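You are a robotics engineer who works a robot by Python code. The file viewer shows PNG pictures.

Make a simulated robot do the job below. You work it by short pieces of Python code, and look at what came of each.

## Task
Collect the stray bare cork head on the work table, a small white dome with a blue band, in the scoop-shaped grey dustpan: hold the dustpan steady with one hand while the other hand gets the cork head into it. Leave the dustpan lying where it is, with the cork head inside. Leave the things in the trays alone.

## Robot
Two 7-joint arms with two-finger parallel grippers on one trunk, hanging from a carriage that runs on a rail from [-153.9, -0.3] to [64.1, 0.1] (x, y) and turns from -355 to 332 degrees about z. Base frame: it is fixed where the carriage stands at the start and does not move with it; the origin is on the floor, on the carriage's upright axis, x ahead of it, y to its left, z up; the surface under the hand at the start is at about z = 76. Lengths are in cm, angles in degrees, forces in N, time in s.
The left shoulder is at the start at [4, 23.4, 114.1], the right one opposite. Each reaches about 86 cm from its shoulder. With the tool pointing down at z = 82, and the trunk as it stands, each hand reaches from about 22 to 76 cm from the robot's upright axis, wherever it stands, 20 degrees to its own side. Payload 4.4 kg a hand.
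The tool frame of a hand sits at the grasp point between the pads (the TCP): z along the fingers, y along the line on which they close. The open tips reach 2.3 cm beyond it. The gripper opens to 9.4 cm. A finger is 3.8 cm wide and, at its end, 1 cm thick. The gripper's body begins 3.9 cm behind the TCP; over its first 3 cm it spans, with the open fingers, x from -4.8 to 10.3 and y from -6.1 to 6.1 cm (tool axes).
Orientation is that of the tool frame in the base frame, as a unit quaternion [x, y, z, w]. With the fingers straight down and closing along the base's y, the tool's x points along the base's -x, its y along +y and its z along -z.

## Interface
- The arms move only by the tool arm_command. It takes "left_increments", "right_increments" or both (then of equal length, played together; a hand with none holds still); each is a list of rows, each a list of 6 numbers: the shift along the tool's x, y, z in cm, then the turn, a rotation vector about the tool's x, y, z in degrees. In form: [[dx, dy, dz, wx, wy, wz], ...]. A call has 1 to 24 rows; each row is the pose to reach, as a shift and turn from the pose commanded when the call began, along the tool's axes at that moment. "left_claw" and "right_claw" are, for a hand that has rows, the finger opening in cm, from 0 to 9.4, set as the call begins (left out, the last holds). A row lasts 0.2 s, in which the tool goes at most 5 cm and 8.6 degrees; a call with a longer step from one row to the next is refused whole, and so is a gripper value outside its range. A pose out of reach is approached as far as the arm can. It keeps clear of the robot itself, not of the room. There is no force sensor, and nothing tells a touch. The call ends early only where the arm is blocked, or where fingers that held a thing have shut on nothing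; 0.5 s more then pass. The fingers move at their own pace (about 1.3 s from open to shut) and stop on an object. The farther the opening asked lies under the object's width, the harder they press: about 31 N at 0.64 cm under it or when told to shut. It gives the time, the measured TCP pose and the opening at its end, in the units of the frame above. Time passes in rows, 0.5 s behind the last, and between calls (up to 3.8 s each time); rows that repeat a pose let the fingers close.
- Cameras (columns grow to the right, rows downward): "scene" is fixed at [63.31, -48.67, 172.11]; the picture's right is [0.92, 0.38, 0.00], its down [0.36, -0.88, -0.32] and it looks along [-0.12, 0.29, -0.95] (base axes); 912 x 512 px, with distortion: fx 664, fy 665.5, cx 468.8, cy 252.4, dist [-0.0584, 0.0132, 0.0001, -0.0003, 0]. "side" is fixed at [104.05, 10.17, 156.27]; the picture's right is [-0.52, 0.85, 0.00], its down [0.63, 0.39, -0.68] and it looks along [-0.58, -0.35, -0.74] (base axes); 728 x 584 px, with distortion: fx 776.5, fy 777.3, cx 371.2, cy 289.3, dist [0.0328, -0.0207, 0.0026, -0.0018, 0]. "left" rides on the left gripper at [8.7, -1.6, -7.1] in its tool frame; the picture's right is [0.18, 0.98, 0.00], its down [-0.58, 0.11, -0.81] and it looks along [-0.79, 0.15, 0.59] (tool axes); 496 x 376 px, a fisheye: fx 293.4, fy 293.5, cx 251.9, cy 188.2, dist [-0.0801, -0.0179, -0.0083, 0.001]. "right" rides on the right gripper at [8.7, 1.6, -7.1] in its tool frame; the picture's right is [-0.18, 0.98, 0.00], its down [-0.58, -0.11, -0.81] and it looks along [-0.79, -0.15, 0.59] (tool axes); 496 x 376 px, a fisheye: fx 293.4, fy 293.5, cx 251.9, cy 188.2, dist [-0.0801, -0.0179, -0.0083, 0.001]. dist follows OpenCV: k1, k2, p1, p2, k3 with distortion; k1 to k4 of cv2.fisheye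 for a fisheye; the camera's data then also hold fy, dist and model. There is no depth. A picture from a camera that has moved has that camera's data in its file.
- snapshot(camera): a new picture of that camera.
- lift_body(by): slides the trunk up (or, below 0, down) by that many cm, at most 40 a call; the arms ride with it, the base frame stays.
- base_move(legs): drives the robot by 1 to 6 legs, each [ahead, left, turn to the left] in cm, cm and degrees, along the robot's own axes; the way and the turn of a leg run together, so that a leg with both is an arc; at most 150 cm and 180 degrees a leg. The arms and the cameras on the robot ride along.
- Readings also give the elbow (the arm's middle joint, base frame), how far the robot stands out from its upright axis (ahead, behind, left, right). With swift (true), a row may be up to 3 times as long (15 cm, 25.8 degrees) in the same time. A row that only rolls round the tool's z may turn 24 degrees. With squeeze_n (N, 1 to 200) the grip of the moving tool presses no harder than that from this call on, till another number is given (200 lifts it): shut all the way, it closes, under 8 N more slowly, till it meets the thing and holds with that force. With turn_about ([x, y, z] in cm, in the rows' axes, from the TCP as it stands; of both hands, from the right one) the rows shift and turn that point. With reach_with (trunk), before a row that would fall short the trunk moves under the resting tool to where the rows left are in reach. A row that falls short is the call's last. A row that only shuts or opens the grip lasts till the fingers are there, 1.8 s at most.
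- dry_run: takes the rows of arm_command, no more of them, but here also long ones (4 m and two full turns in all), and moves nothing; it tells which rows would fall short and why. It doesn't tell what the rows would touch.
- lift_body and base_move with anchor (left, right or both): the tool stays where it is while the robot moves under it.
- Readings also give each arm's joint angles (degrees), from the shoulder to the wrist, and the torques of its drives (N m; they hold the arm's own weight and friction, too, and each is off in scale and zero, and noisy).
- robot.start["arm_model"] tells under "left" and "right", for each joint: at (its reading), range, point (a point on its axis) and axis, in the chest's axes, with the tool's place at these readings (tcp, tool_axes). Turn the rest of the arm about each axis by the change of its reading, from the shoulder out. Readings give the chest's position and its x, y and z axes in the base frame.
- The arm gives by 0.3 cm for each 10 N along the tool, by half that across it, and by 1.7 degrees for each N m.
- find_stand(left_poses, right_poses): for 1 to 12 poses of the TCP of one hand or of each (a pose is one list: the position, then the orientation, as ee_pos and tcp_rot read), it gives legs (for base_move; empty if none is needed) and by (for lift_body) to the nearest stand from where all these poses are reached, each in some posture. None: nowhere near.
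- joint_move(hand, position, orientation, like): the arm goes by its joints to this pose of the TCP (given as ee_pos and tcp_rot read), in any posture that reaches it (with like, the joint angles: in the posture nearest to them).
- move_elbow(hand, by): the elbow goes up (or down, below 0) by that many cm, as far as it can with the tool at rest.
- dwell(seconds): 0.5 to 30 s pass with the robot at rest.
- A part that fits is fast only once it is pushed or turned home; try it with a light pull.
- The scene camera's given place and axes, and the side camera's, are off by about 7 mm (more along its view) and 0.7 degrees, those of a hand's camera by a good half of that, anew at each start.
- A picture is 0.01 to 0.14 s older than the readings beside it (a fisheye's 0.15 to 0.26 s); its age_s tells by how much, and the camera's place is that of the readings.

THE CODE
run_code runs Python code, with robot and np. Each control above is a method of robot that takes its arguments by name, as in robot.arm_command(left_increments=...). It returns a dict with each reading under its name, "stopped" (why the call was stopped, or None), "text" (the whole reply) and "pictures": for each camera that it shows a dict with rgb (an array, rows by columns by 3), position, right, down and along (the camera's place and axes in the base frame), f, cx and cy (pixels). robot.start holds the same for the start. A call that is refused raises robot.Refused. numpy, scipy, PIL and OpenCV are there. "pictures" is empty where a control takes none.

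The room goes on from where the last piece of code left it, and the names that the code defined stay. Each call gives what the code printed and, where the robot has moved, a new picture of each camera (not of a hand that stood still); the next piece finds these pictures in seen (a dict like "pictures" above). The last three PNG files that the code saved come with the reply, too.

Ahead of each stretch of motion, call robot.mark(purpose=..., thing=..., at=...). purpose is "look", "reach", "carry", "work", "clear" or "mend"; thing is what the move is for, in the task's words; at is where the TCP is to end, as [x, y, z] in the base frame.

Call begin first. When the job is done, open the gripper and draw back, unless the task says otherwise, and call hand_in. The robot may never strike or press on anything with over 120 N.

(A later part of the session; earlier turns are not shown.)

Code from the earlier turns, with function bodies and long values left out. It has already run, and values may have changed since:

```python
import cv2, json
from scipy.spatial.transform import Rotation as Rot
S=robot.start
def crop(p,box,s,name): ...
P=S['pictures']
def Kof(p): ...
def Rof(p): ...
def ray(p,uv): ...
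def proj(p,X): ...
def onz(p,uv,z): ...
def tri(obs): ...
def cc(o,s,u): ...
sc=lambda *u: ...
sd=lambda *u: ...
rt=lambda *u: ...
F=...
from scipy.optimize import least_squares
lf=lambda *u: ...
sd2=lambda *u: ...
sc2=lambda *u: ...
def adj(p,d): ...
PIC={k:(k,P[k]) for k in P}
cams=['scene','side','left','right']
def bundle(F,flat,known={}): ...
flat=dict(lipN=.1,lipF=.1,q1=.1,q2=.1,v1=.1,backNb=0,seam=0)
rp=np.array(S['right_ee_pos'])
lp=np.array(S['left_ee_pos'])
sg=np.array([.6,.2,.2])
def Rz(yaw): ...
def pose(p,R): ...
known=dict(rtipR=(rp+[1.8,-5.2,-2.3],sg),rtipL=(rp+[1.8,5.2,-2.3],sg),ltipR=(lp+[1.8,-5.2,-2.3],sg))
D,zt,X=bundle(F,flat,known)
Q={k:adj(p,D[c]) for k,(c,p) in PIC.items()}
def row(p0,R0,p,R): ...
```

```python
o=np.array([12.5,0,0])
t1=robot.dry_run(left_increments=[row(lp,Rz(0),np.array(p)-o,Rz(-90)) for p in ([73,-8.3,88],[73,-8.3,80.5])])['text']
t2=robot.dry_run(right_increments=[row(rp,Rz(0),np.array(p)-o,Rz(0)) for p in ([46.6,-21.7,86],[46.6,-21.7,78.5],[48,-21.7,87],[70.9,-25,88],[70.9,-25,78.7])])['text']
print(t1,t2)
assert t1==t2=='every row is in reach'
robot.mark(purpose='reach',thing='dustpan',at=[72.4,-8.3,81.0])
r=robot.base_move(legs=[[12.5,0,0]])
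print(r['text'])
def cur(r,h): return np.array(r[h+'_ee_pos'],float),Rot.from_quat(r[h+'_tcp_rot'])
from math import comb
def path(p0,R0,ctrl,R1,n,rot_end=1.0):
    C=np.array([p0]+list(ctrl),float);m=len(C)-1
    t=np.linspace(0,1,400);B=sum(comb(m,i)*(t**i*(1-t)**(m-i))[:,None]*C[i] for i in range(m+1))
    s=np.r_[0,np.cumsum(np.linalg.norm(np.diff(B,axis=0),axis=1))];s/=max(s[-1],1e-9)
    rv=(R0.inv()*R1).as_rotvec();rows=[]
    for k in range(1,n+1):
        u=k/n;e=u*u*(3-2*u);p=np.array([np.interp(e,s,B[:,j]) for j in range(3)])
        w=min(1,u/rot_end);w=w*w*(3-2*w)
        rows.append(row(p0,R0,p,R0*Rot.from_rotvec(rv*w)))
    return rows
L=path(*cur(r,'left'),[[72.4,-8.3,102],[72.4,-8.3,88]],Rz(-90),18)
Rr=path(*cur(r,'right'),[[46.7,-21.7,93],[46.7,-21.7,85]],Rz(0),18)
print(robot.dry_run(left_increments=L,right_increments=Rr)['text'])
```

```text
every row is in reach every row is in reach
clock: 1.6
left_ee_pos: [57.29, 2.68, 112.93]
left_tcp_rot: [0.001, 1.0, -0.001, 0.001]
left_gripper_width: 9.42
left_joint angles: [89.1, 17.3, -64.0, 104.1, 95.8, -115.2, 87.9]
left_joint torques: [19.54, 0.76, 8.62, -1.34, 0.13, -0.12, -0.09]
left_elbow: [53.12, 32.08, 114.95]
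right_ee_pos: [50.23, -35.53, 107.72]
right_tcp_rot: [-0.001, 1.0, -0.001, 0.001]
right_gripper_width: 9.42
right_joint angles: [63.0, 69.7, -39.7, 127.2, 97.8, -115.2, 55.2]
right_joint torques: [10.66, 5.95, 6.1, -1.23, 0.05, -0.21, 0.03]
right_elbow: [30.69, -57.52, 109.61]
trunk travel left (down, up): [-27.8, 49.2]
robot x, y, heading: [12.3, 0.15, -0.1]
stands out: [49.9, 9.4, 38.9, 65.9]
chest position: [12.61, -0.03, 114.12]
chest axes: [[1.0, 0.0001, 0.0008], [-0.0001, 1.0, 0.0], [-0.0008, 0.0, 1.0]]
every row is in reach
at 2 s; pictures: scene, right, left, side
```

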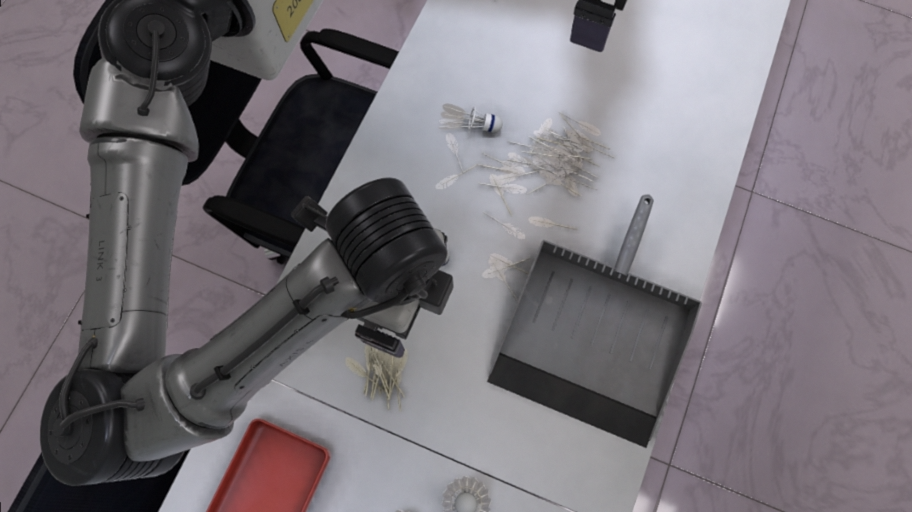

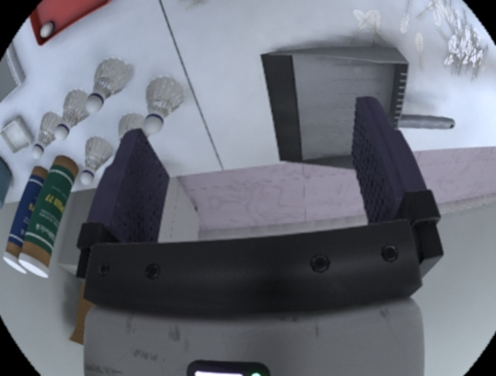

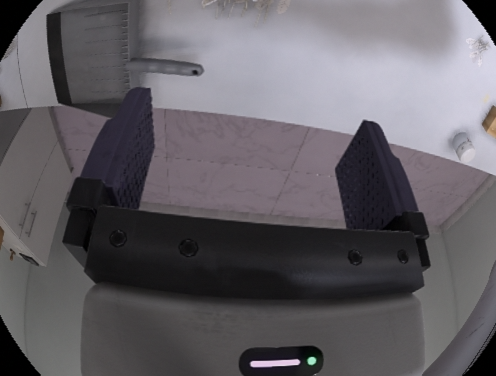

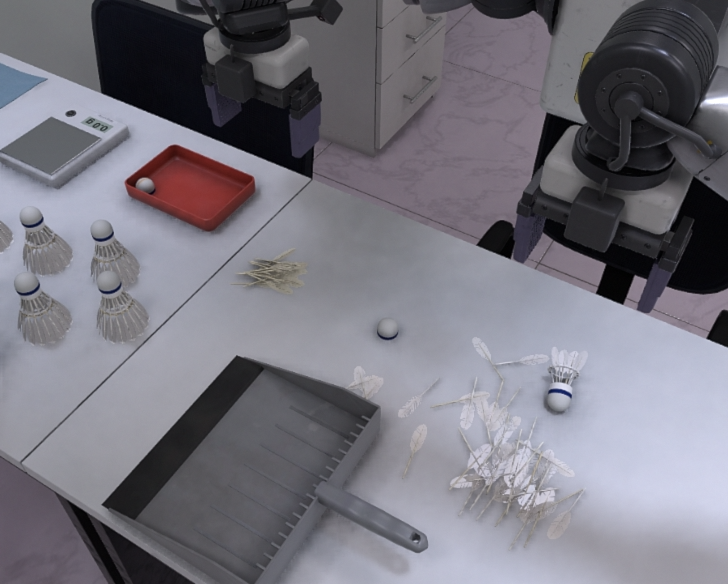

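```python
P1=dict(seen)
robot.mark(purpose='reach',thing='dustpan handle (left hand) and cork head (right hand)',at=[72.4,-8.3,88.0])
r=robot.arm_command(left_increments=L,right_increments=Rr,left_claw=5.5,right_claw=5.5)
print(r['text'])
```

```text
clock: 5.6
left_ee_pos: [72.39, -8.28, 87.87]
left_tcp_rot: [0.706, 0.708, 0.001, -0.003]
left_gripper_width: 5.52
left_joint angles: [79.4, -3.9, -89.9, 54.6, 80.8, -84.8, -31.1]
left_joint torques: [22.49, -0.07, 6.84, 0.89, 0.02, -0.09, 0.03]
left_elbow: [53.05, 17.79, 107.53]
right_ee_pos: [46.54, -21.87, 84.67]
right_tcp_rot: [-0.001, 1.0, -0.001, 0.0]
right_gripper_width: 5.5
right_joint angles: [46.5, 54.3, -67.5, 134.8, 62.8, -96.6, 73.9]
right_joint torques: [11.22, 5.59, 5.62, 2.9, 0.07, -0.13, 0.04]
right_elbow: [34.85, -52.12, 98.48]
left joints allow a turn about the tool's z of: [140.0, -200.0]
right joints allow a turn about the tool's z of: [110.0, -250.0]
trunk travel left (down, up): [-27.8, 49.2]
robot x, y, heading: [12.34, 0.15, -0.1]
stands out: [65.2, 9.4, 29.5, 59.7]
chest position: [12.48, -0.1, 114.52]
chest axes: [[1.0, 0.0001, 0.0], [-0.0001, 1.0, 0.0], [0.0, 0.0, 1.0]]
at 6 s; pictures: scene, right, left, side
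```

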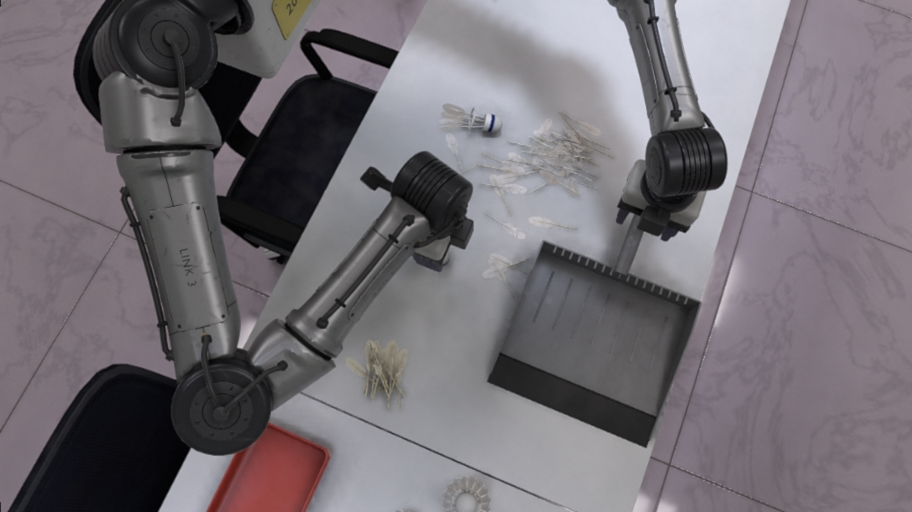

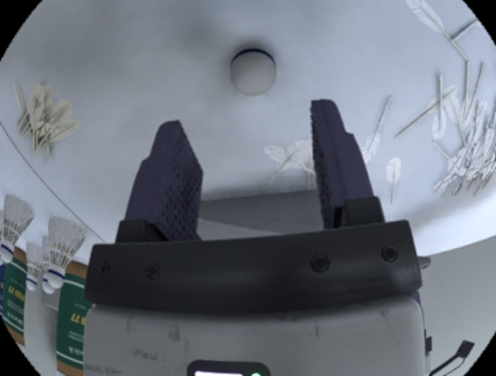

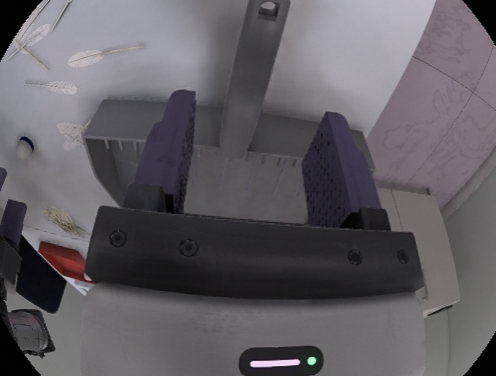

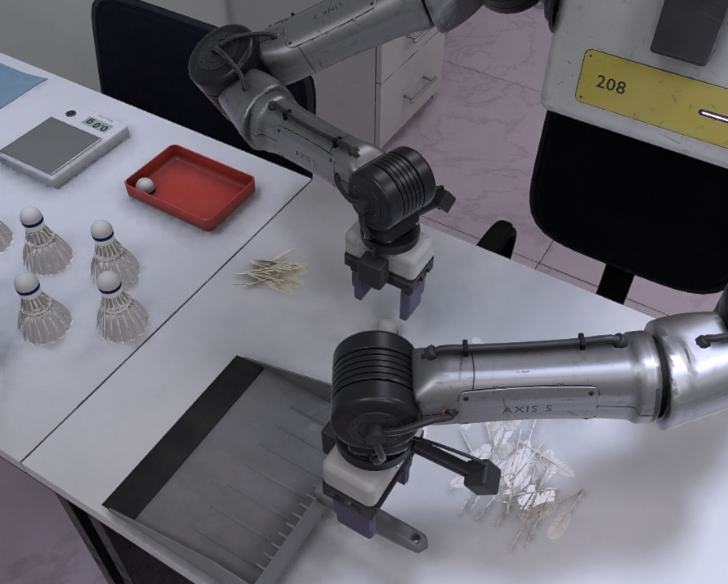

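```python
P2=dict(seen)
for h in('left','right'): print(h,P2[h]['position'],r['pictures'].get(h,{}).get('position'))
crop(P2['left'],(0,0,380,200),4,'a.png')
crop(P2['right'],(140,20,496,220),4,'b.png')
crop(P2['side'],(300,250,480,570),4,'c.png')
```

```text
left [70.75  0.36 95.09] None
right [ 37.85 -20.09  92.01] None
at 6 s; pictures: a.png, b.png, c.png
```

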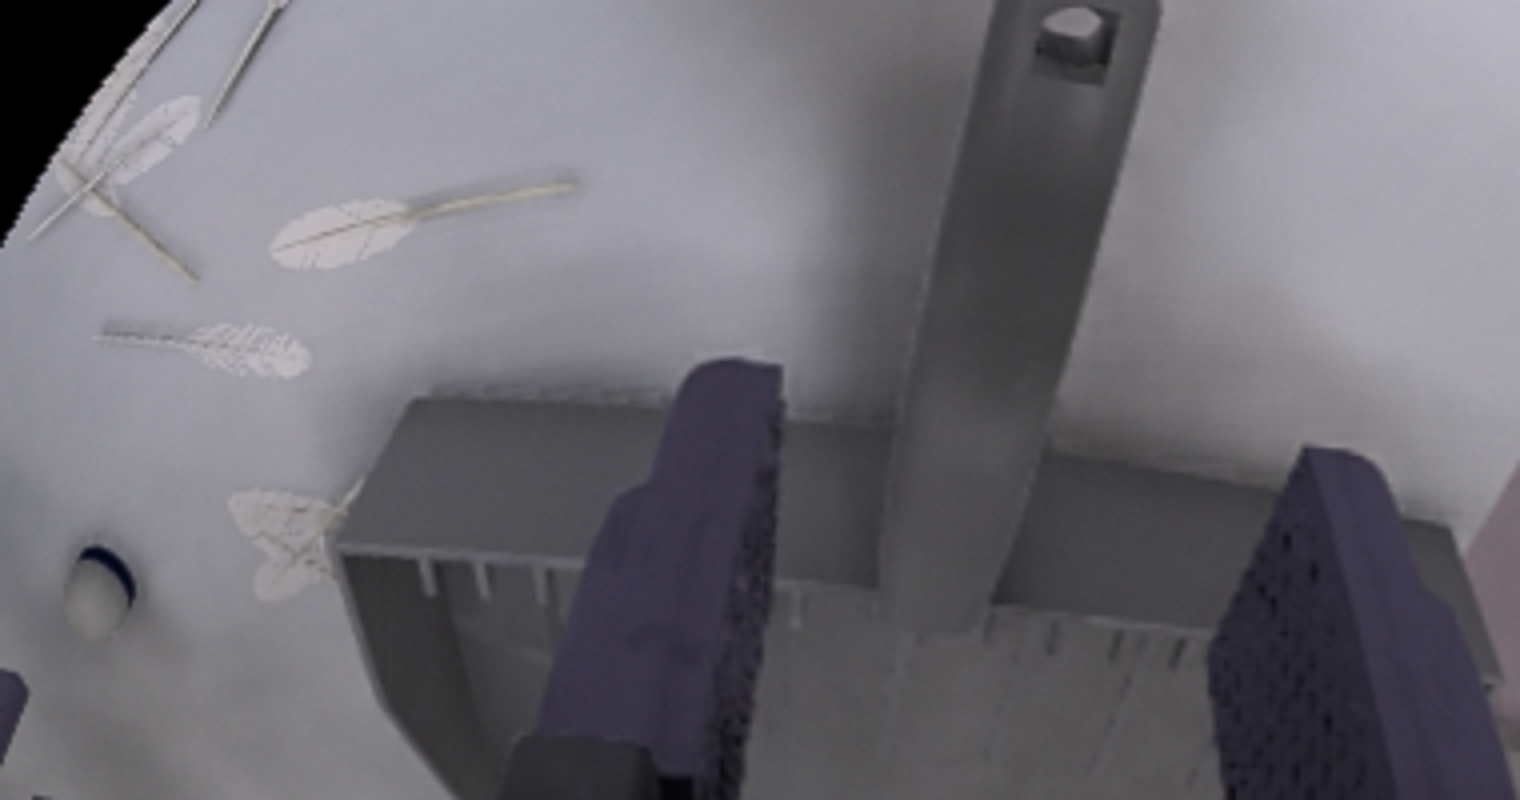

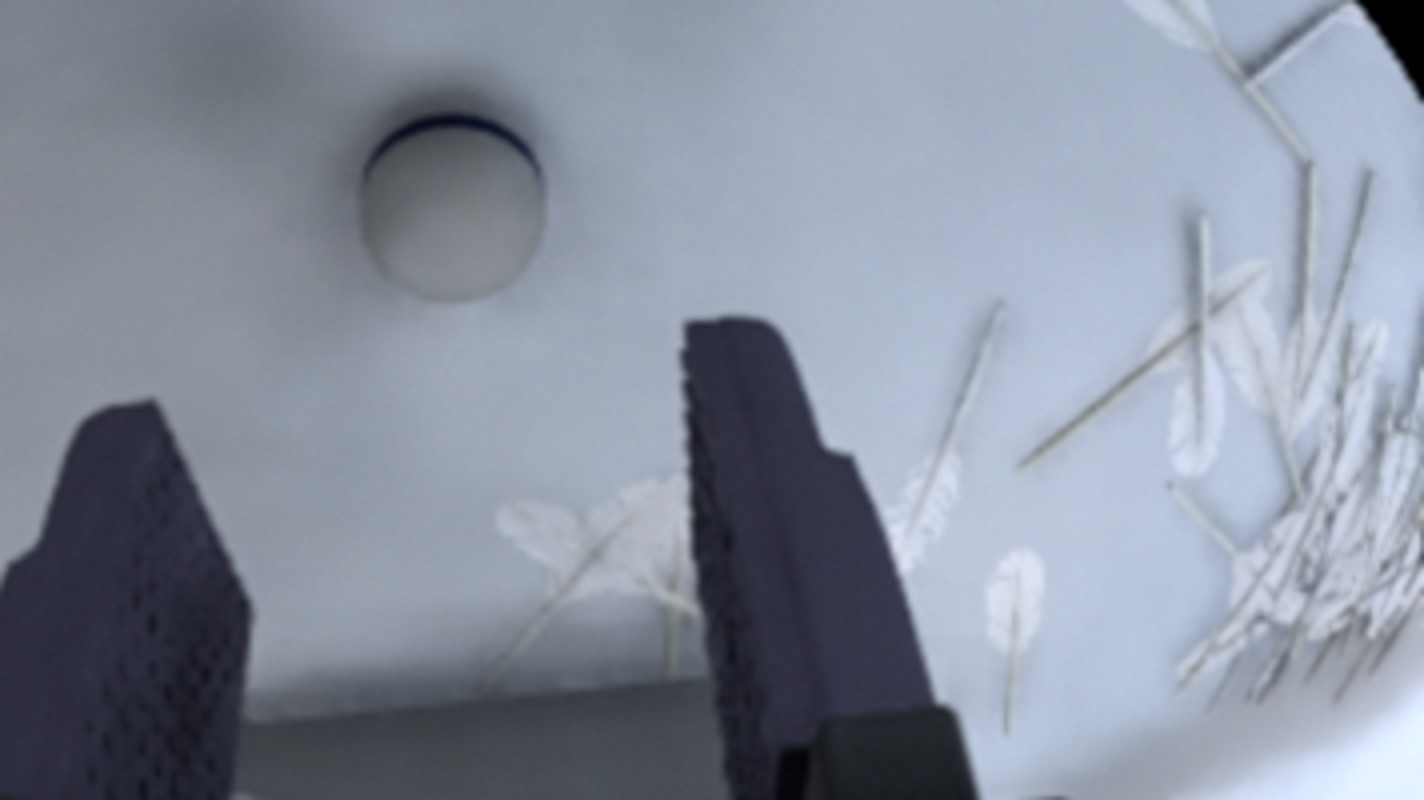

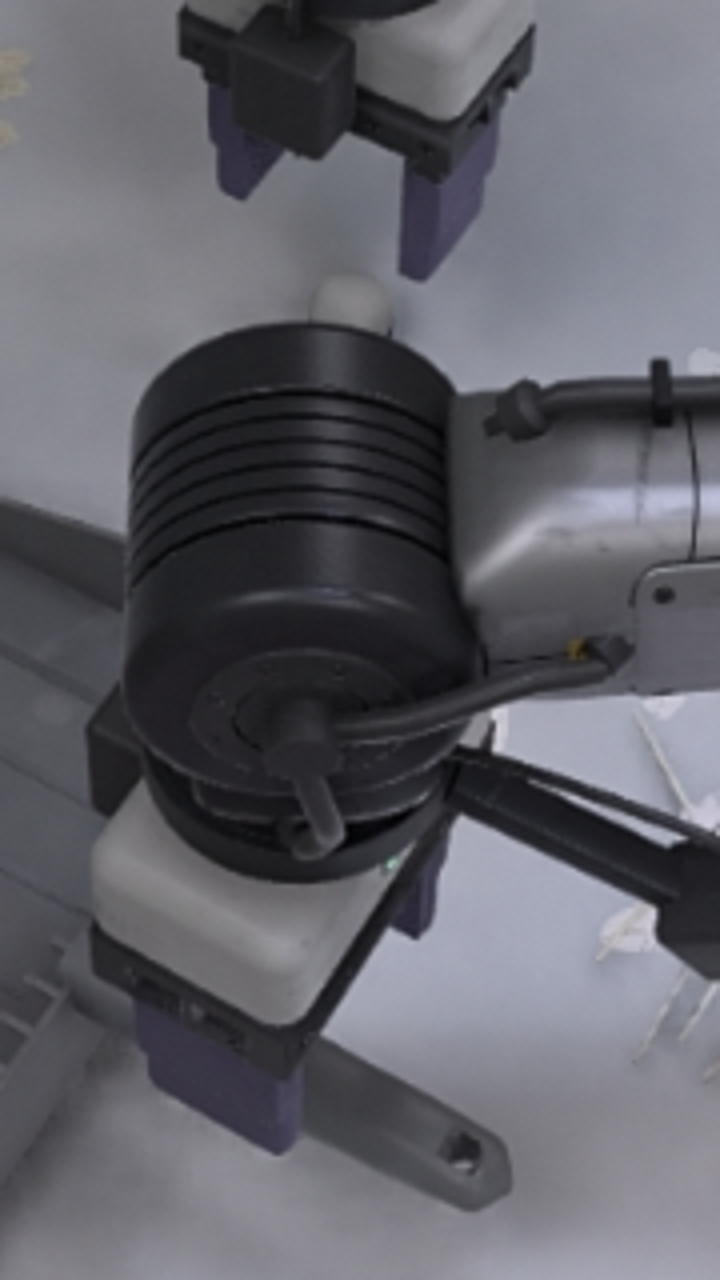

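```python
r2=lambda *u:cc((140,20),4,u); sd3=lambda *u:cc((300,250),4,u)
PIC['left2']=('left',P2['left']);PIC['right2']=('right',P2['right'])
F['cork']['right2']=r2(453,210);F['cork']['left2']=lf(98,598)
F['q1']['right2']=r2(1007,735);F['q1']['left2']=lf(577,186)
F['q2']['right2']=r2(999,304);F['q2']['left2']=lf(96,336)
F['v1']['right2']=r2(1025,549);F['v1']['left2']=lf(271,251)
F['q4']=dict(scene=sc(444,180),side=sd(1362,431),right=rt(654,312),left=lf(636,96),left2=lf(198,283),right2=r2(1019,468))
F['hole']['left2']=lf(1076,45);F['backN']['left2']=lf(330,543);F['backNb']['left2']=lf(414,397)
flat['q4']=.1
# finger-tip corners tie the fixed cameras to the arms
known={k:(v[0],np.array([1.0,.2,.2])) for k,v in known.items()}
D,zt,X=bundle(F,flat,known)
Q={k:adj(p,D[c]) for k,(c,p) in PIC.items()}
for k in('cork','hole','q1','q2','q4'): print(k,{c:(proj(Q[c],X[k])[0]-u).round(1).tolist() for c,u in F[k].items()})
for a,b,z in (((950,200),(1118,230),81),((905,400),(1052,425),80.6),((881,560),(1003,580),80.2)):
    A=onz(Q['left2'],lf(*a),z);B=onz(Q['left2'],lf(*b),z);print('handle',A,B,(A+B)/2)
for h,us,f in(('left',[(783,366),(1303,445)],lf),('right',[(156,400),(685,323)],r2)):
    p,R=cur(r,h)
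    print(h,[R.inv().apply(onz(Q[h+'2'],f(*u),p[2]-2.3)-p) for u in us])
o,d1=ray(Q['right2'],r2(360,208));_,d2=ray(Q['right2'],r2(546,208))
print('cork dia',2*np.linalg.norm(X['cork']-o)*np.sin(np.arccos(d1@d2)/2), 'base near',onz(Q['right2'],r2(452,113),zt))
```

```text
cost 45.66498765271335 178 table 75.85903821125085
scene [-0.3  -0.03  0.15  0.08 -0.22 -0.14]
side [-0.11  0.13 -0.09 -0.21  0.56 -0.06]
left [-0.01  0.08 -0.39 -0.18  0.09 -0.03]
right [-0.06 -0.19 -0.14  0.29  0.69 -0.08]
cork [ 46.5  -21.53  76.72]
lipN [ 60.23 -36.12  76.05]
lipF [ 84.33 -36.08  75.86]
lipN2 [ 60.58 -31.58  76.95]
lipF2 [ 83.98 -31.53  76.48]
backN [ 60.12 -14.69  80.75]
hole [72.23 -3.43 81.89]
hroot [ 72.23 -15.1   80.99]
q1 [64.26 -9.12 75.97]
q2 [ 49.69 -12.15  75.96]
v1 [ 56.64 -10.45  75.93]
backNb [ 60.1  -14.65  75.93]
seam [ 25.5  -47.98  75.84]
rtipR [ 39.57 -40.68 105.19]
rtipL [ 39.6  -30.2  105.27]
ltipR [ 46.76  -2.47 110.47]
q4 [ 54.04 -11.    75.91]
cork {'scene': [-0.4, 0.4], 'side': [0.4, 0.1], 'right': [0.3, -0.4], 'right2': [-0.1, 0.4], 'left2': [-0.1, -0.2]}
hole {'scene': [0.4, 0.2], 'side': [-0.3, -0.1], 'right': [-0.3, 0.3], 'left': [-0.6, 0.3], 'left2': [-0.2, -0.5]}
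q1 {'scene': [0.1, 0.2], 'side': [-0.1, -0.4], 'right': [-0.3, 1.0], 'left': [0.2, 1.0], 'right2': [-0.2, -0.7], 'left2': [-0.3, -0.4]}
q2 {'scene': [-0.2, 0.0], 'side': [-0.7, 0.0], 'right': [0.6, -0.2], 'left': [0.1, -0.0], 'right2': [0.2, -0.1], 'left2': [0.3, 0.1]}
q4 {'scene': [0.6, 0.9], 'side': [0.3, -0.6], 'right': [-0.3, 0.2], 'left': [-0.1, 0.2], 'left2': [-0.4, -0.4], 'right2': [0.1, -0.1]}
handle [71.2  -6.41 81.  ] [73.52 -6.44 81.  ] [72.36 -6.43 81.  ]
handle [ 71.09 -10.27  80.6 ] [ 73.44 -10.36  80.6 ] [ 72.26 -10.32  80.6 ]
handle [ 71.13 -14.23  80.2 ] [ 73.39 -14.35  80.2 ] [ 72.26 -14.29  80.2 ]
left [array([ 1.92, -2.72,  2.32]), array([1.94, 2.85, 2.3 ])]
right [array([ 1.67, -2.67,  2.31]), array([1.66, 2.98, 2.29])]
cork dia 2.76251590820535 base near [ 45.2  -21.31  75.86]
at 6 s; pictures: none, as the robot has not moved
```

```python
robot.mark(purpose='reach',thing='dustpan handle',at=[72.27,-8.3,81.0])
r=robot.arm_command(left_increments=path(*cur(r,'left'),[[72.27,-8.3,81.0]],Rz(-90),6))
print(r['stopped'],r['left_ee_pos'],r['right_ee_pos'])
assert not r['stopped']
r=robot.arm_command(left_increments=[[0]*6],left_claw=0,squeeze_n=20)
print(r['text'])
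```

```text
None [72.32, -8.32, 80.84] [46.54, -21.86, 84.69]
clock: 9.1
left_ee_pos: [72.3, -8.3, 80.84]
left_tcp_rot: [0.707, 0.707, -0.001, 0.0]
left_gripper_width: 2.18
left_joint angles: [73.3, -6.0, -91.3, 48.4, 77.3, -79.4, -34.3]
left_joint torques: [22.39, -1.87, 6.33, 0.95, 0.08, -0.11, 0.02]
left_elbow: [51.82, 16.67, 103.6]
right_ee_pos: [46.55, -21.87, 84.7]
right_tcp_rot: [-0.001, 1.0, -0.001, 0.0]
right_gripper_width: 5.5
right_joint angles: [46.5, 54.3, -67.5, 134.8, 62.8, -96.6, 73.9]
right_joint torques: [11.32, 5.99, 5.68, 3.03, 0.03, -0.13, 0.04]
right_elbow: [34.85, -52.12, 98.48]
left joints allow a turn about the tool's z of: [130.0, -210.0]
trunk travel left (down, up): [-27.8, 49.2]
robot x, y, heading: [12.34, 0.15, -0.1]
stands out: [65.1, 9.4, 29.7, 59.7]
chest position: [12.48, -0.09, 114.52]
chest axes: [[1.0, 0.0001, 0.0], [-0.0001, 1.0, 0.0], [0.0, 0.0, 1.0]]
at 9 s; pictures: scene, left, side
```

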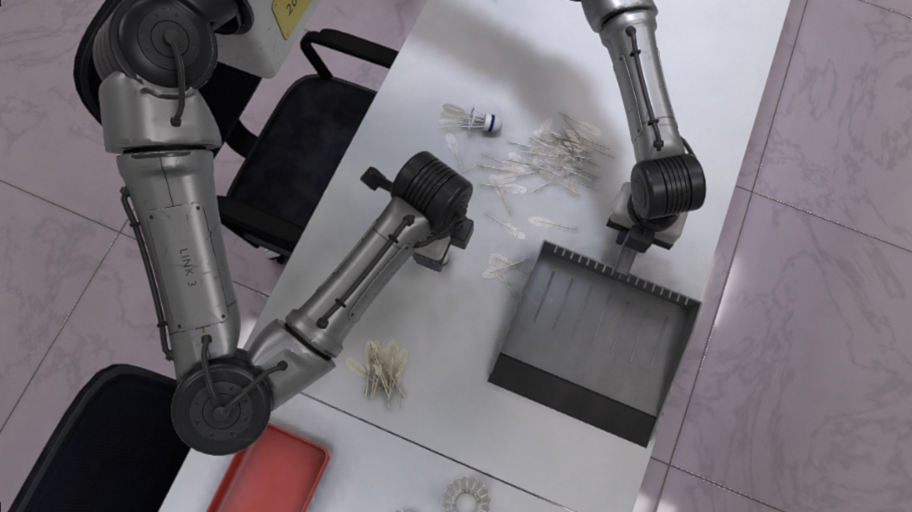

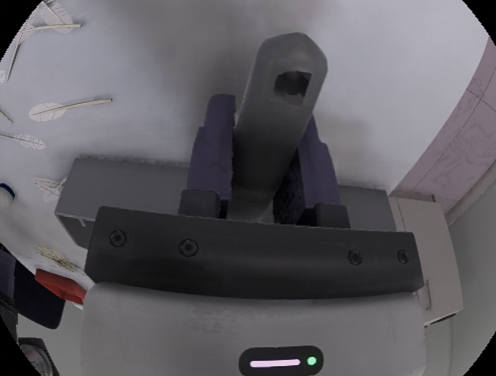

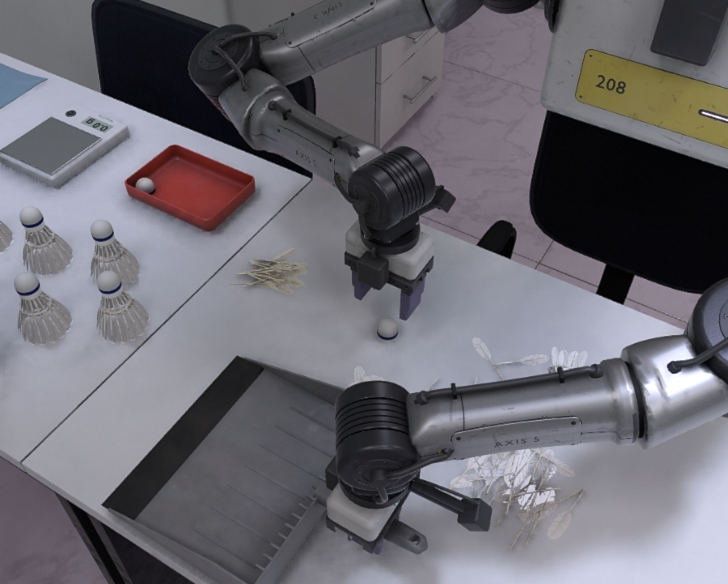

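```python
g=[46.48,-21.68,78.48]
robot.mark(purpose='reach',thing='cork head',at=g)
r=robot.arm_command(right_increments=path(*cur(r,'right'),[g],Rz(0),7))
print(r['stopped'],r['right_ee_pos'],r['right_joint torques'])
assert not r['stopped'] and abs(r['right_ee_pos'][2]-g[2])<.25
r=robot.arm_command(right_increments=[[0]*6],right_claw=0,squeeze_n=8)
print(r['text'])
```

```text
None [46.43, -21.48, 78.56] [10.91, 6.31, 5.53, 3.88, -0.03, -0.07, 0.02]
clock: 13.4
left_ee_pos: [72.29, -8.3, 80.84]
left_tcp_rot: [0.707, 0.707, -0.002, -0.001]
left_gripper_width: 2.18
left_joint angles: [73.3, -6.0, -91.3, 48.4, 77.3, -79.4, -34.2]
left_joint torques: [22.69, -1.45, 6.79, 0.43, 0.12, -0.13, -0.11]
left_elbow: [51.82, 16.67, 103.6]
right_ee_pos: [46.4, -21.45, 78.53]
right_tcp_rot: [0.002, 1.0, -0.002, 0.0]
right_gripper_width: 2.78
right_joint angles: [40.7, 52.9, -71.1, 129.3, 54.4, -90.7, 71.5]
right_joint torques: [10.89, 6.24, 5.45, 3.89, 0.03, -0.15, 0.04]
right_elbow: [33.52, -51.46, 96.24]
right joints allow a turn about the tool's z of: [120.0, -270.0]
trunk travel left (down, up): [-27.8, 49.2]
robot x, y, heading: [12.34, 0.15, -0.1]
stands out: [65.2, 9.4, 29.7, 58.9]
chest position: [12.48, -0.09, 114.52]
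chest axes: [[1.0, 0.0001, 0.0], [-0.0001, 1.0, 0.0], [0.0, 0.0, 1.0]]
at 13 s; pictures: scene, right, side
```

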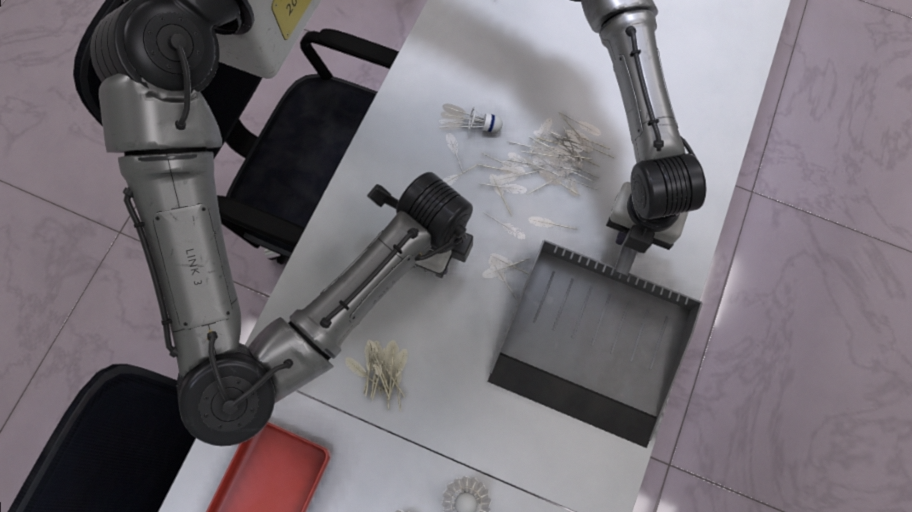

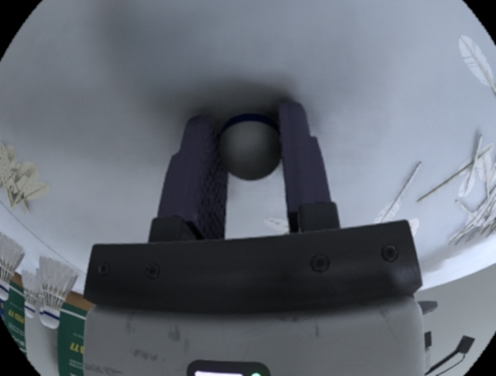

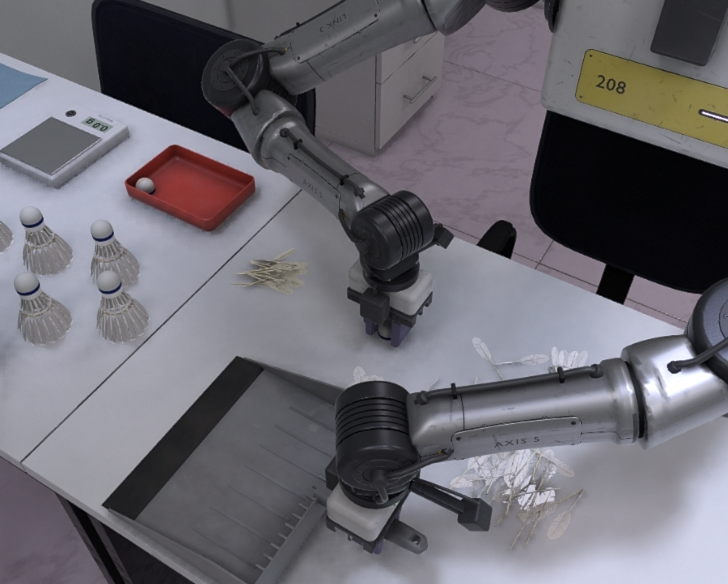

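```python
for a,b,c in (((535,609),(800,428),(355,278)),((594,520),(888,512),(425,293)),((610,642),(742,499),(362,328)),((685,674),(681,578),None),((840,735),(555,740),None),((922,768),(482,824),None),((1002,797),(413,913),None)):
    ob=[(Q['scene'],sc(*a)),(Q['side'],sd(*b))]+([(Q['left'],lf(*c))] if c else [])
    print(tri(ob))
p0,R0=cur(r,'right')
rows=path(p0,R0,[[46.4,-21.8,91],[70.75,-26,93],[70.75,-25.5,82]],Rz(0),16)
for w in rows: print(p0+R0.apply(w[:3]))
print(robot.dry_run(right_increments=rows)['text'])
P3=dict(seen)
crop(seen['right'],(150,60,350,240),5,'a.png')
```

```text
(array([ 63.24, -25.54,  76.32]), [0.05, 0.05, 0.04])
(array([ 64.21, -21.55,  76.31]), [0.16, 0.14, 0.05])
(array([ 66.26, -25.56,  76.35]), [0.03, 0.02, 0.05])
(array([ 69.22, -25.6 ,  76.11]), [0.04, 0.04])
(array([ 75.23, -25.53,  76.02]), [0.05, 0.05])
(array([ 78.35, -25.56,  76.22]), [0.05, 0.05])
(array([ 81.35, -25.47,  76.3 ]), [0.04, 0.04])
[ 46.41 -21.46  78.91]
[ 46.51 -21.51  79.98]
[ 46.94 -21.63  81.59]
[ 47.93 -21.85  83.5 ]
[ 49.62 -22.19  85.39]
[ 51.93 -22.62  87.01]
[ 54.7  -23.12  88.22]
[ 57.72 -23.65  88.95]
[ 60.83 -24.17  89.18]
[ 63.83 -24.66  88.89]
[ 66.53 -25.07  88.05]
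[ 68.67 -25.36  86.69]
[ 70.02 -25.51  85.01]
[ 70.6  -25.54  83.45]
[ 70.74 -25.52  82.38]
[ 70.75 -25.5   82.  ]
every row is in reach
at 14 s; pictures: scene, side, a.png
```

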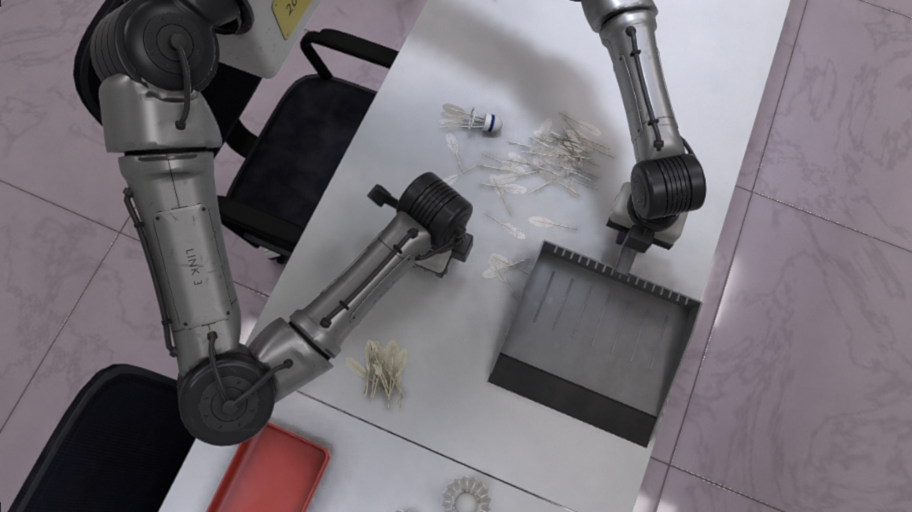

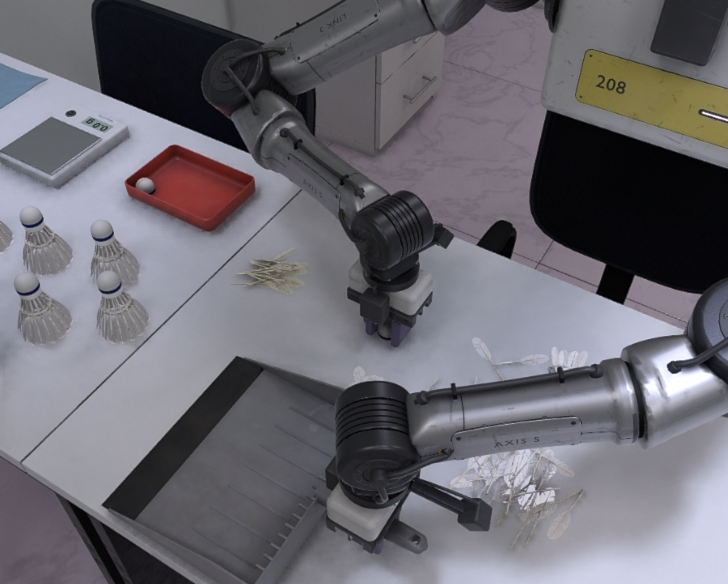

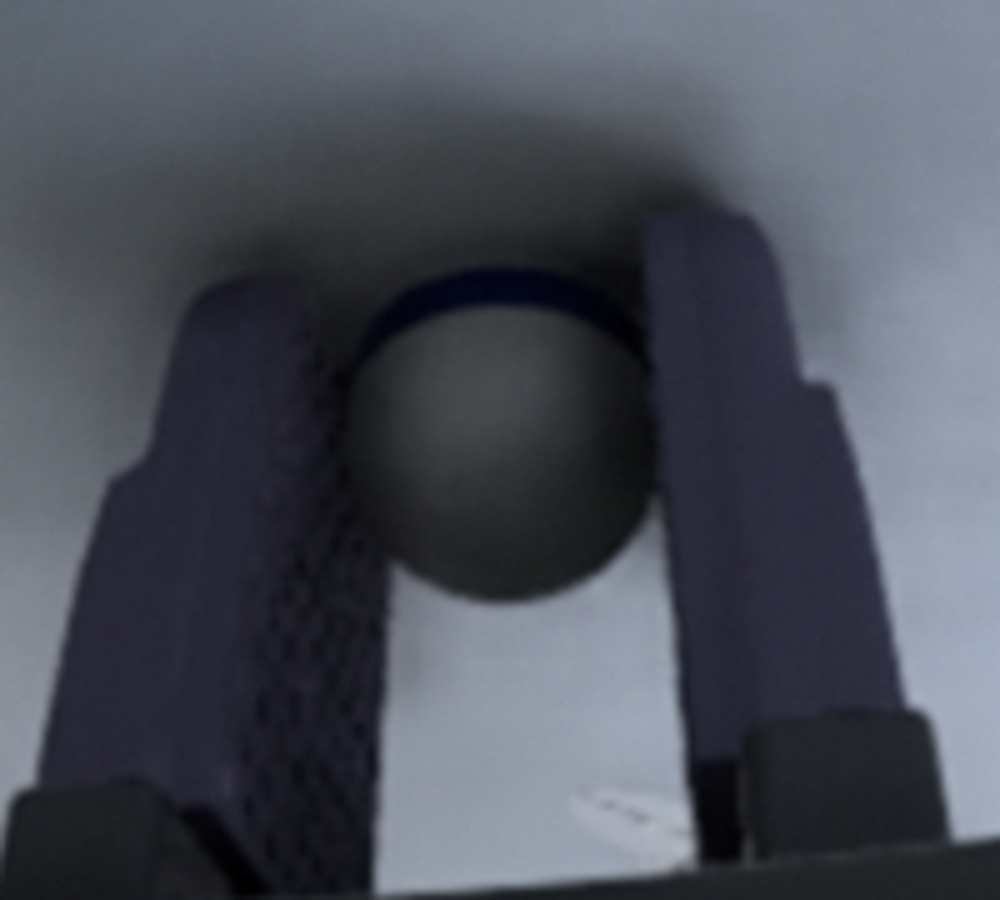

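```python
g=[70.75,-25.3,78.95]
rows=path(p0,R0,[[46.4,-21.8,91],[70.75,-26,93],g],Rz(0),20)
robot.mark(purpose='carry',thing='cork head',at=g)
r=robot.arm_command(right_increments=rows)
print(r['text'])
```

```text
clock: 18.1
left_ee_pos: [72.29, -8.3, 80.84]
left_tcp_rot: [0.706, 0.708, -0.002, -0.001]
left_gripper_width: 2.18
left_joint angles: [73.5, -5.9, -91.2, 48.8, 77.4, -79.7, -34.0]
left_joint torques: [22.11, -1.98, 6.19, 1.37, -0.06, 0.08, -0.04]
left_elbow: [51.87, 16.5, 103.46]
right_ee_pos: [70.81, -25.45, 79.11]
right_tcp_rot: [-0.003, 1.0, 0.002, 0.002]
right_gripper_width: 2.78
right_joint angles: [57.1, 36.9, -67.0, 80.6, 64.4, -87.3, 38.7]
right_joint torques: [17.34, 3.44, 5.9, 1.54, -0.26, 0.16, 0.0]
right_elbow: [43.8, -43.6, 97.84]
right joints allow a turn about the tool's z of: [190.0, -210.0]
trunk travel left (down, up): [-27.8, 49.2]
robot x, y, heading: [12.34, 0.15, -0.1]
stands out: [65.2, 9.4, 29.7, 51.8]
chest position: [12.59, 0.09, 114.13]
chest axes: [[1.0, 0.0, 0.0], [0.0, 1.0, 0.0], [0.0, 0.0, 1.0]]
at 18 s; pictures: scene, right, side
```

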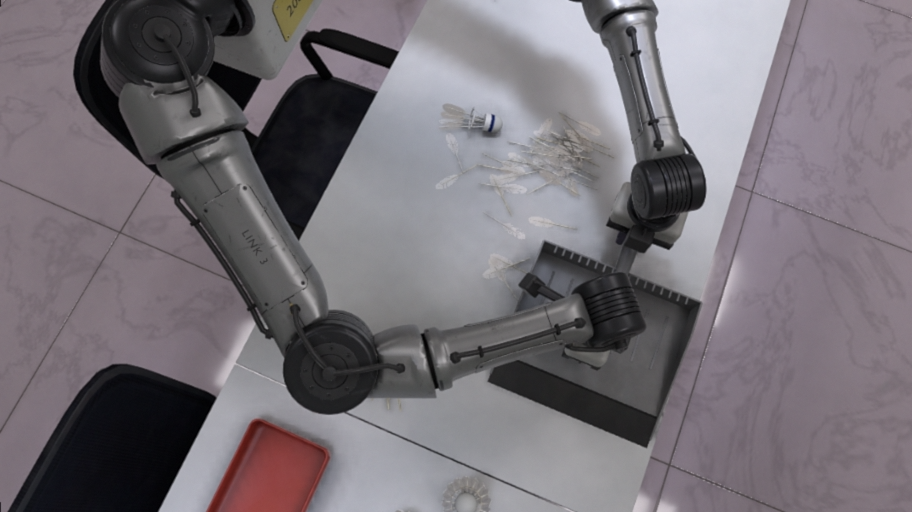

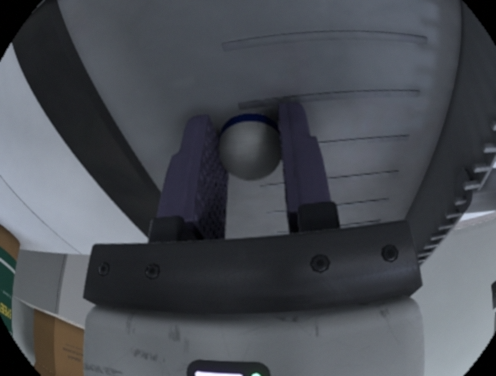

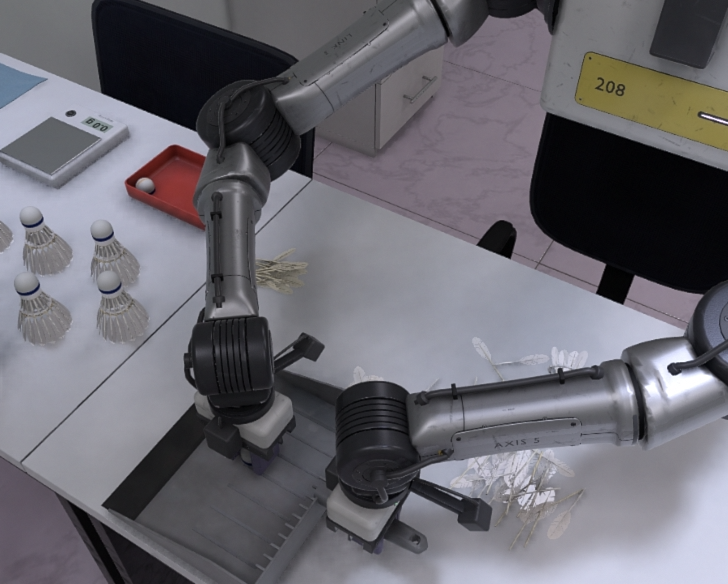

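```python
q=adj(seen['right'],D['right'])
crop(seen['right'],(180,10,450,240),5,'a.png')
for a,b,c in (((610,642),(742,499),(222,45)),((685,674),(681,578),(238.5,107)),((840,735),(555,740),(259,185)),((922,768),(482,824),(266,211))):
    print(tri([(Q['scene'],sc(*a)),(Q['side'],sd(*b)),(q,c)]))
for z in (76,76.2,76.4): print(z,[onz(q,u,z) for u in ((222,45),(238.5,107),(259,185),(266,211),(427,39))])
```

```text
(array([ 66.23, -25.62,  76.33]), [0.04, 0.02, 0.05])
(array([ 69.25, -25.62,  76.22]), [0.08, 0.06, 0.07])
(array([ 75.2 , -25.59,  75.95]), [0.11, 0.04, 0.11])
(array([ 78.29, -25.63,  75.89]), [0.18, 0.1, 0.13])
76 [array([ 66.36, -25.72,  76.  ]), array([ 69.47, -25.72,  76.  ]), array([ 75.09, -25.69,  76.  ]), array([ 77.91, -25.66,  76.  ]), array([ 66.36, -17.2 ,  76.  ])]
76.2 [array([ 66.27, -25.69,  76.2 ]), array([ 69.32, -25.68,  76.2 ]), array([ 74.83, -25.66,  76.2 ]), array([ 77.59, -25.63,  76.2 ]), array([ 66.27, -17.33,  76.2 ])]
76.4 [array([ 66.18, -25.65,  76.4 ]), array([ 69.17, -25.65,  76.4 ]), array([ 74.57, -25.62,  76.4 ]), array([ 77.28, -25.59,  76.4 ]), array([ 66.19, -17.46,  76.4 ])]
at 18 s; pictures: a.png
```

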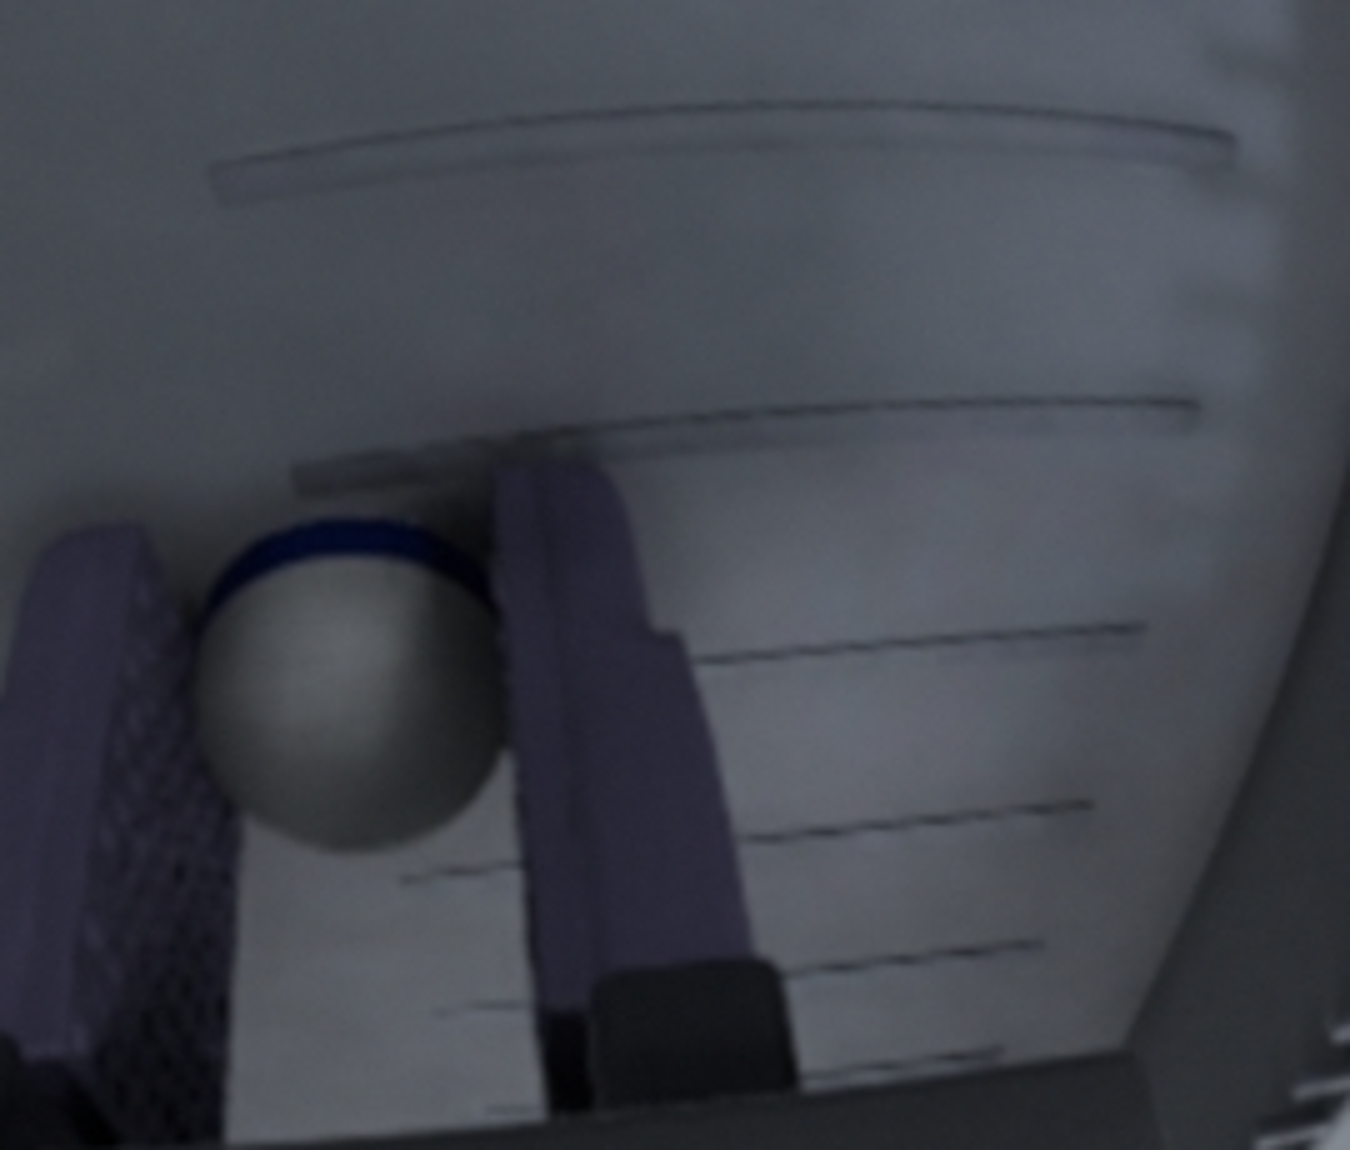

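```python
robot.mark(purpose='carry',thing='cork head',at=[70.8,-25.4,78.8])
r=robot.arm_command(right_increments=[[0,0,.3,0,0,0]])
print(r['stopped'],r['right_ee_pos'],r['right_joint torques'])
g=[60,-34,97]
robot.mark(purpose='clear',thing='cork head',at=g)
r=robot.arm_command(right_increments=[[0]*6],right_claw=5.5)
print(r['stopped'],r['right_gripper_width'])
assert r['right_gripper_width']>5
p0,R0=cur(r,'right')
r=robot.arm_command(right_increments=path(p0,R0,[p0+[0,0,14],g],Rz(0),10))
print(r['text'])
```

```text
None [70.83, -25.45, 79.08] [14.95, 3.04, 5.04, 0.95, -0.32, 0.44, -0.01]
None 5.39
clock: 21.9
left_ee_pos: [72.17, -8.2, 80.92]
left_tcp_rot: [0.706, 0.708, -0.002, -0.001]
left_gripper_width: 2.18
left_joint angles: [73.6, -5.8, -91.1, 48.8, 77.5, -79.8, -33.9]
left_joint torques: [22.42, -1.94, 6.49, 1.17, -0.03, -0.1, -0.08]
left_elbow: [51.74, 16.36, 103.66]
right_ee_pos: [59.78, -33.96, 96.88]
right_tcp_rot: [0.004, 1.0, -0.001, 0.003]
right_gripper_width: 5.45
right_joint angles: [62.8, 60.9, -56.8, 112.1, 81.0, -102.8, 46.7]
right_joint torques: [14.08, 5.42, 7.46, 0.55, -0.01, -0.16, 0.09]
right_elbow: [35.64, -54.81, 106.46]
right joints allow a turn about the tool's z of: [120.0, -220.0]
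trunk travel left (down, up): [-27.8, 49.2]
robot x, y, heading: [12.34, 0.15, -0.1]
stands out: [65.2, 9.4, 29.7, 63.0]
chest position: [12.51, 0.05, 114.18]
chest axes: [[1.0, 0.0001, 0.0], [-0.0001, 1.0, 0.0], [0.0, 0.0, 1.0]]
at 22 s; pictures: scene, right, side
```

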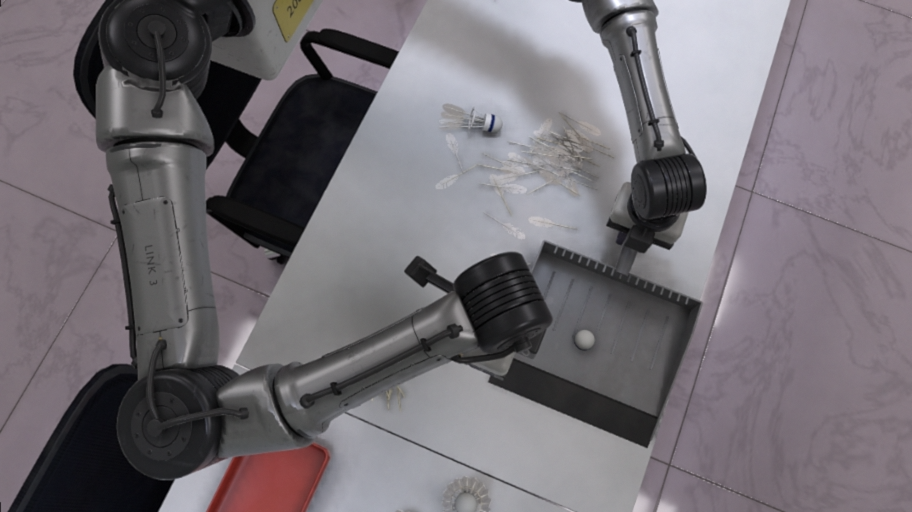

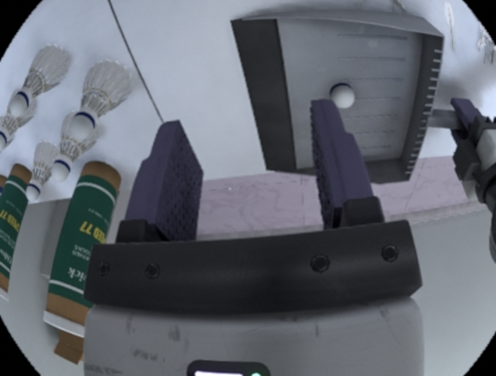

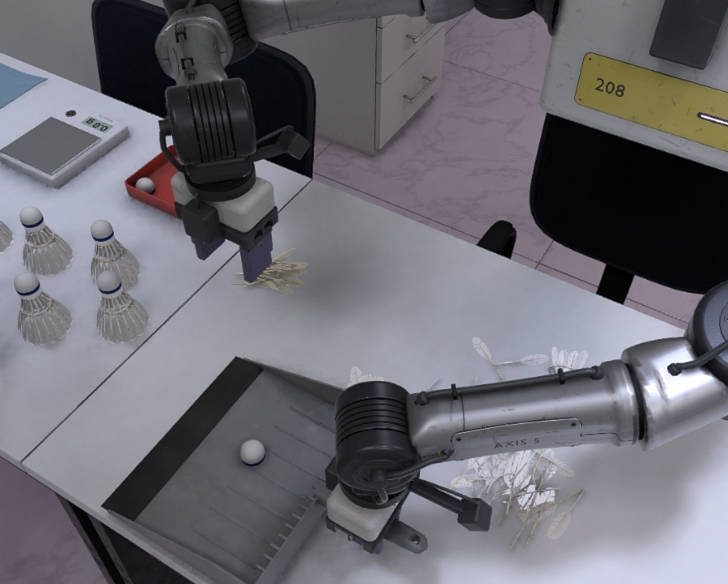

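```python
g=[62,2,98]
robot.mark(purpose='clear',thing='dustpan',at=g)
r=robot.arm_command(left_increments=[[0]*6],left_claw=6)
print(r['stopped'],r['left_gripper_width'])
assert r['left_gripper_width']>5
p0,R0=cur(r,'left')
r=robot.arm_command(left_increments=path(p0,R0,[p0+[0,0,13],g],Rz(-90),10))
print(r['text'])
crop(seen['scene'],(400,80,720,460),3,'a.png')
```

```text
None 5.99
clock: 25.6
left_ee_pos: [62.22, 1.92, 97.98]
left_tcp_rot: [0.708, 0.707, 0.0, 0.003]
left_gripper_width: 5.99
left_joint angles: [86.1, 20.1, -84.9, 99.2, 86.9, -94.0, -11.3]
left_joint torques: [20.46, 0.7, 9.24, -0.29, 0.21, -0.25, -0.05]
left_elbow: [52.77, 33.41, 111.88]
right_ee_pos: [59.8, -33.94, 96.87]
right_tcp_rot: [0.003, 1.0, 0.0, 0.002]
right_gripper_width: 5.45
right_joint angles: [62.8, 60.9, -56.9, 112.0, 81.0, -102.8, 46.7]
right_joint torques: [14.54, 5.55, 7.43, 0.8, 0.02, -0.19, 0.05]
right_elbow: [35.64, -54.81, 106.46]
left joints allow a turn about the tool's z of: [160.0, -180.0]
trunk travel left (down, up): [-27.8, 49.2]
robot x, y, heading: [12.34, 0.15, -0.1]
stands out: [54.3, 9.4, 39.6, 62.9]
chest position: [12.51, 0.06, 114.21]
chest axes: [[1.0, 0.0, 0.0], [0.0, 1.0, 0.0], [0.0, 0.0, 1.0]]
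at 26 s; pictures: scene, left, side, a.png
```

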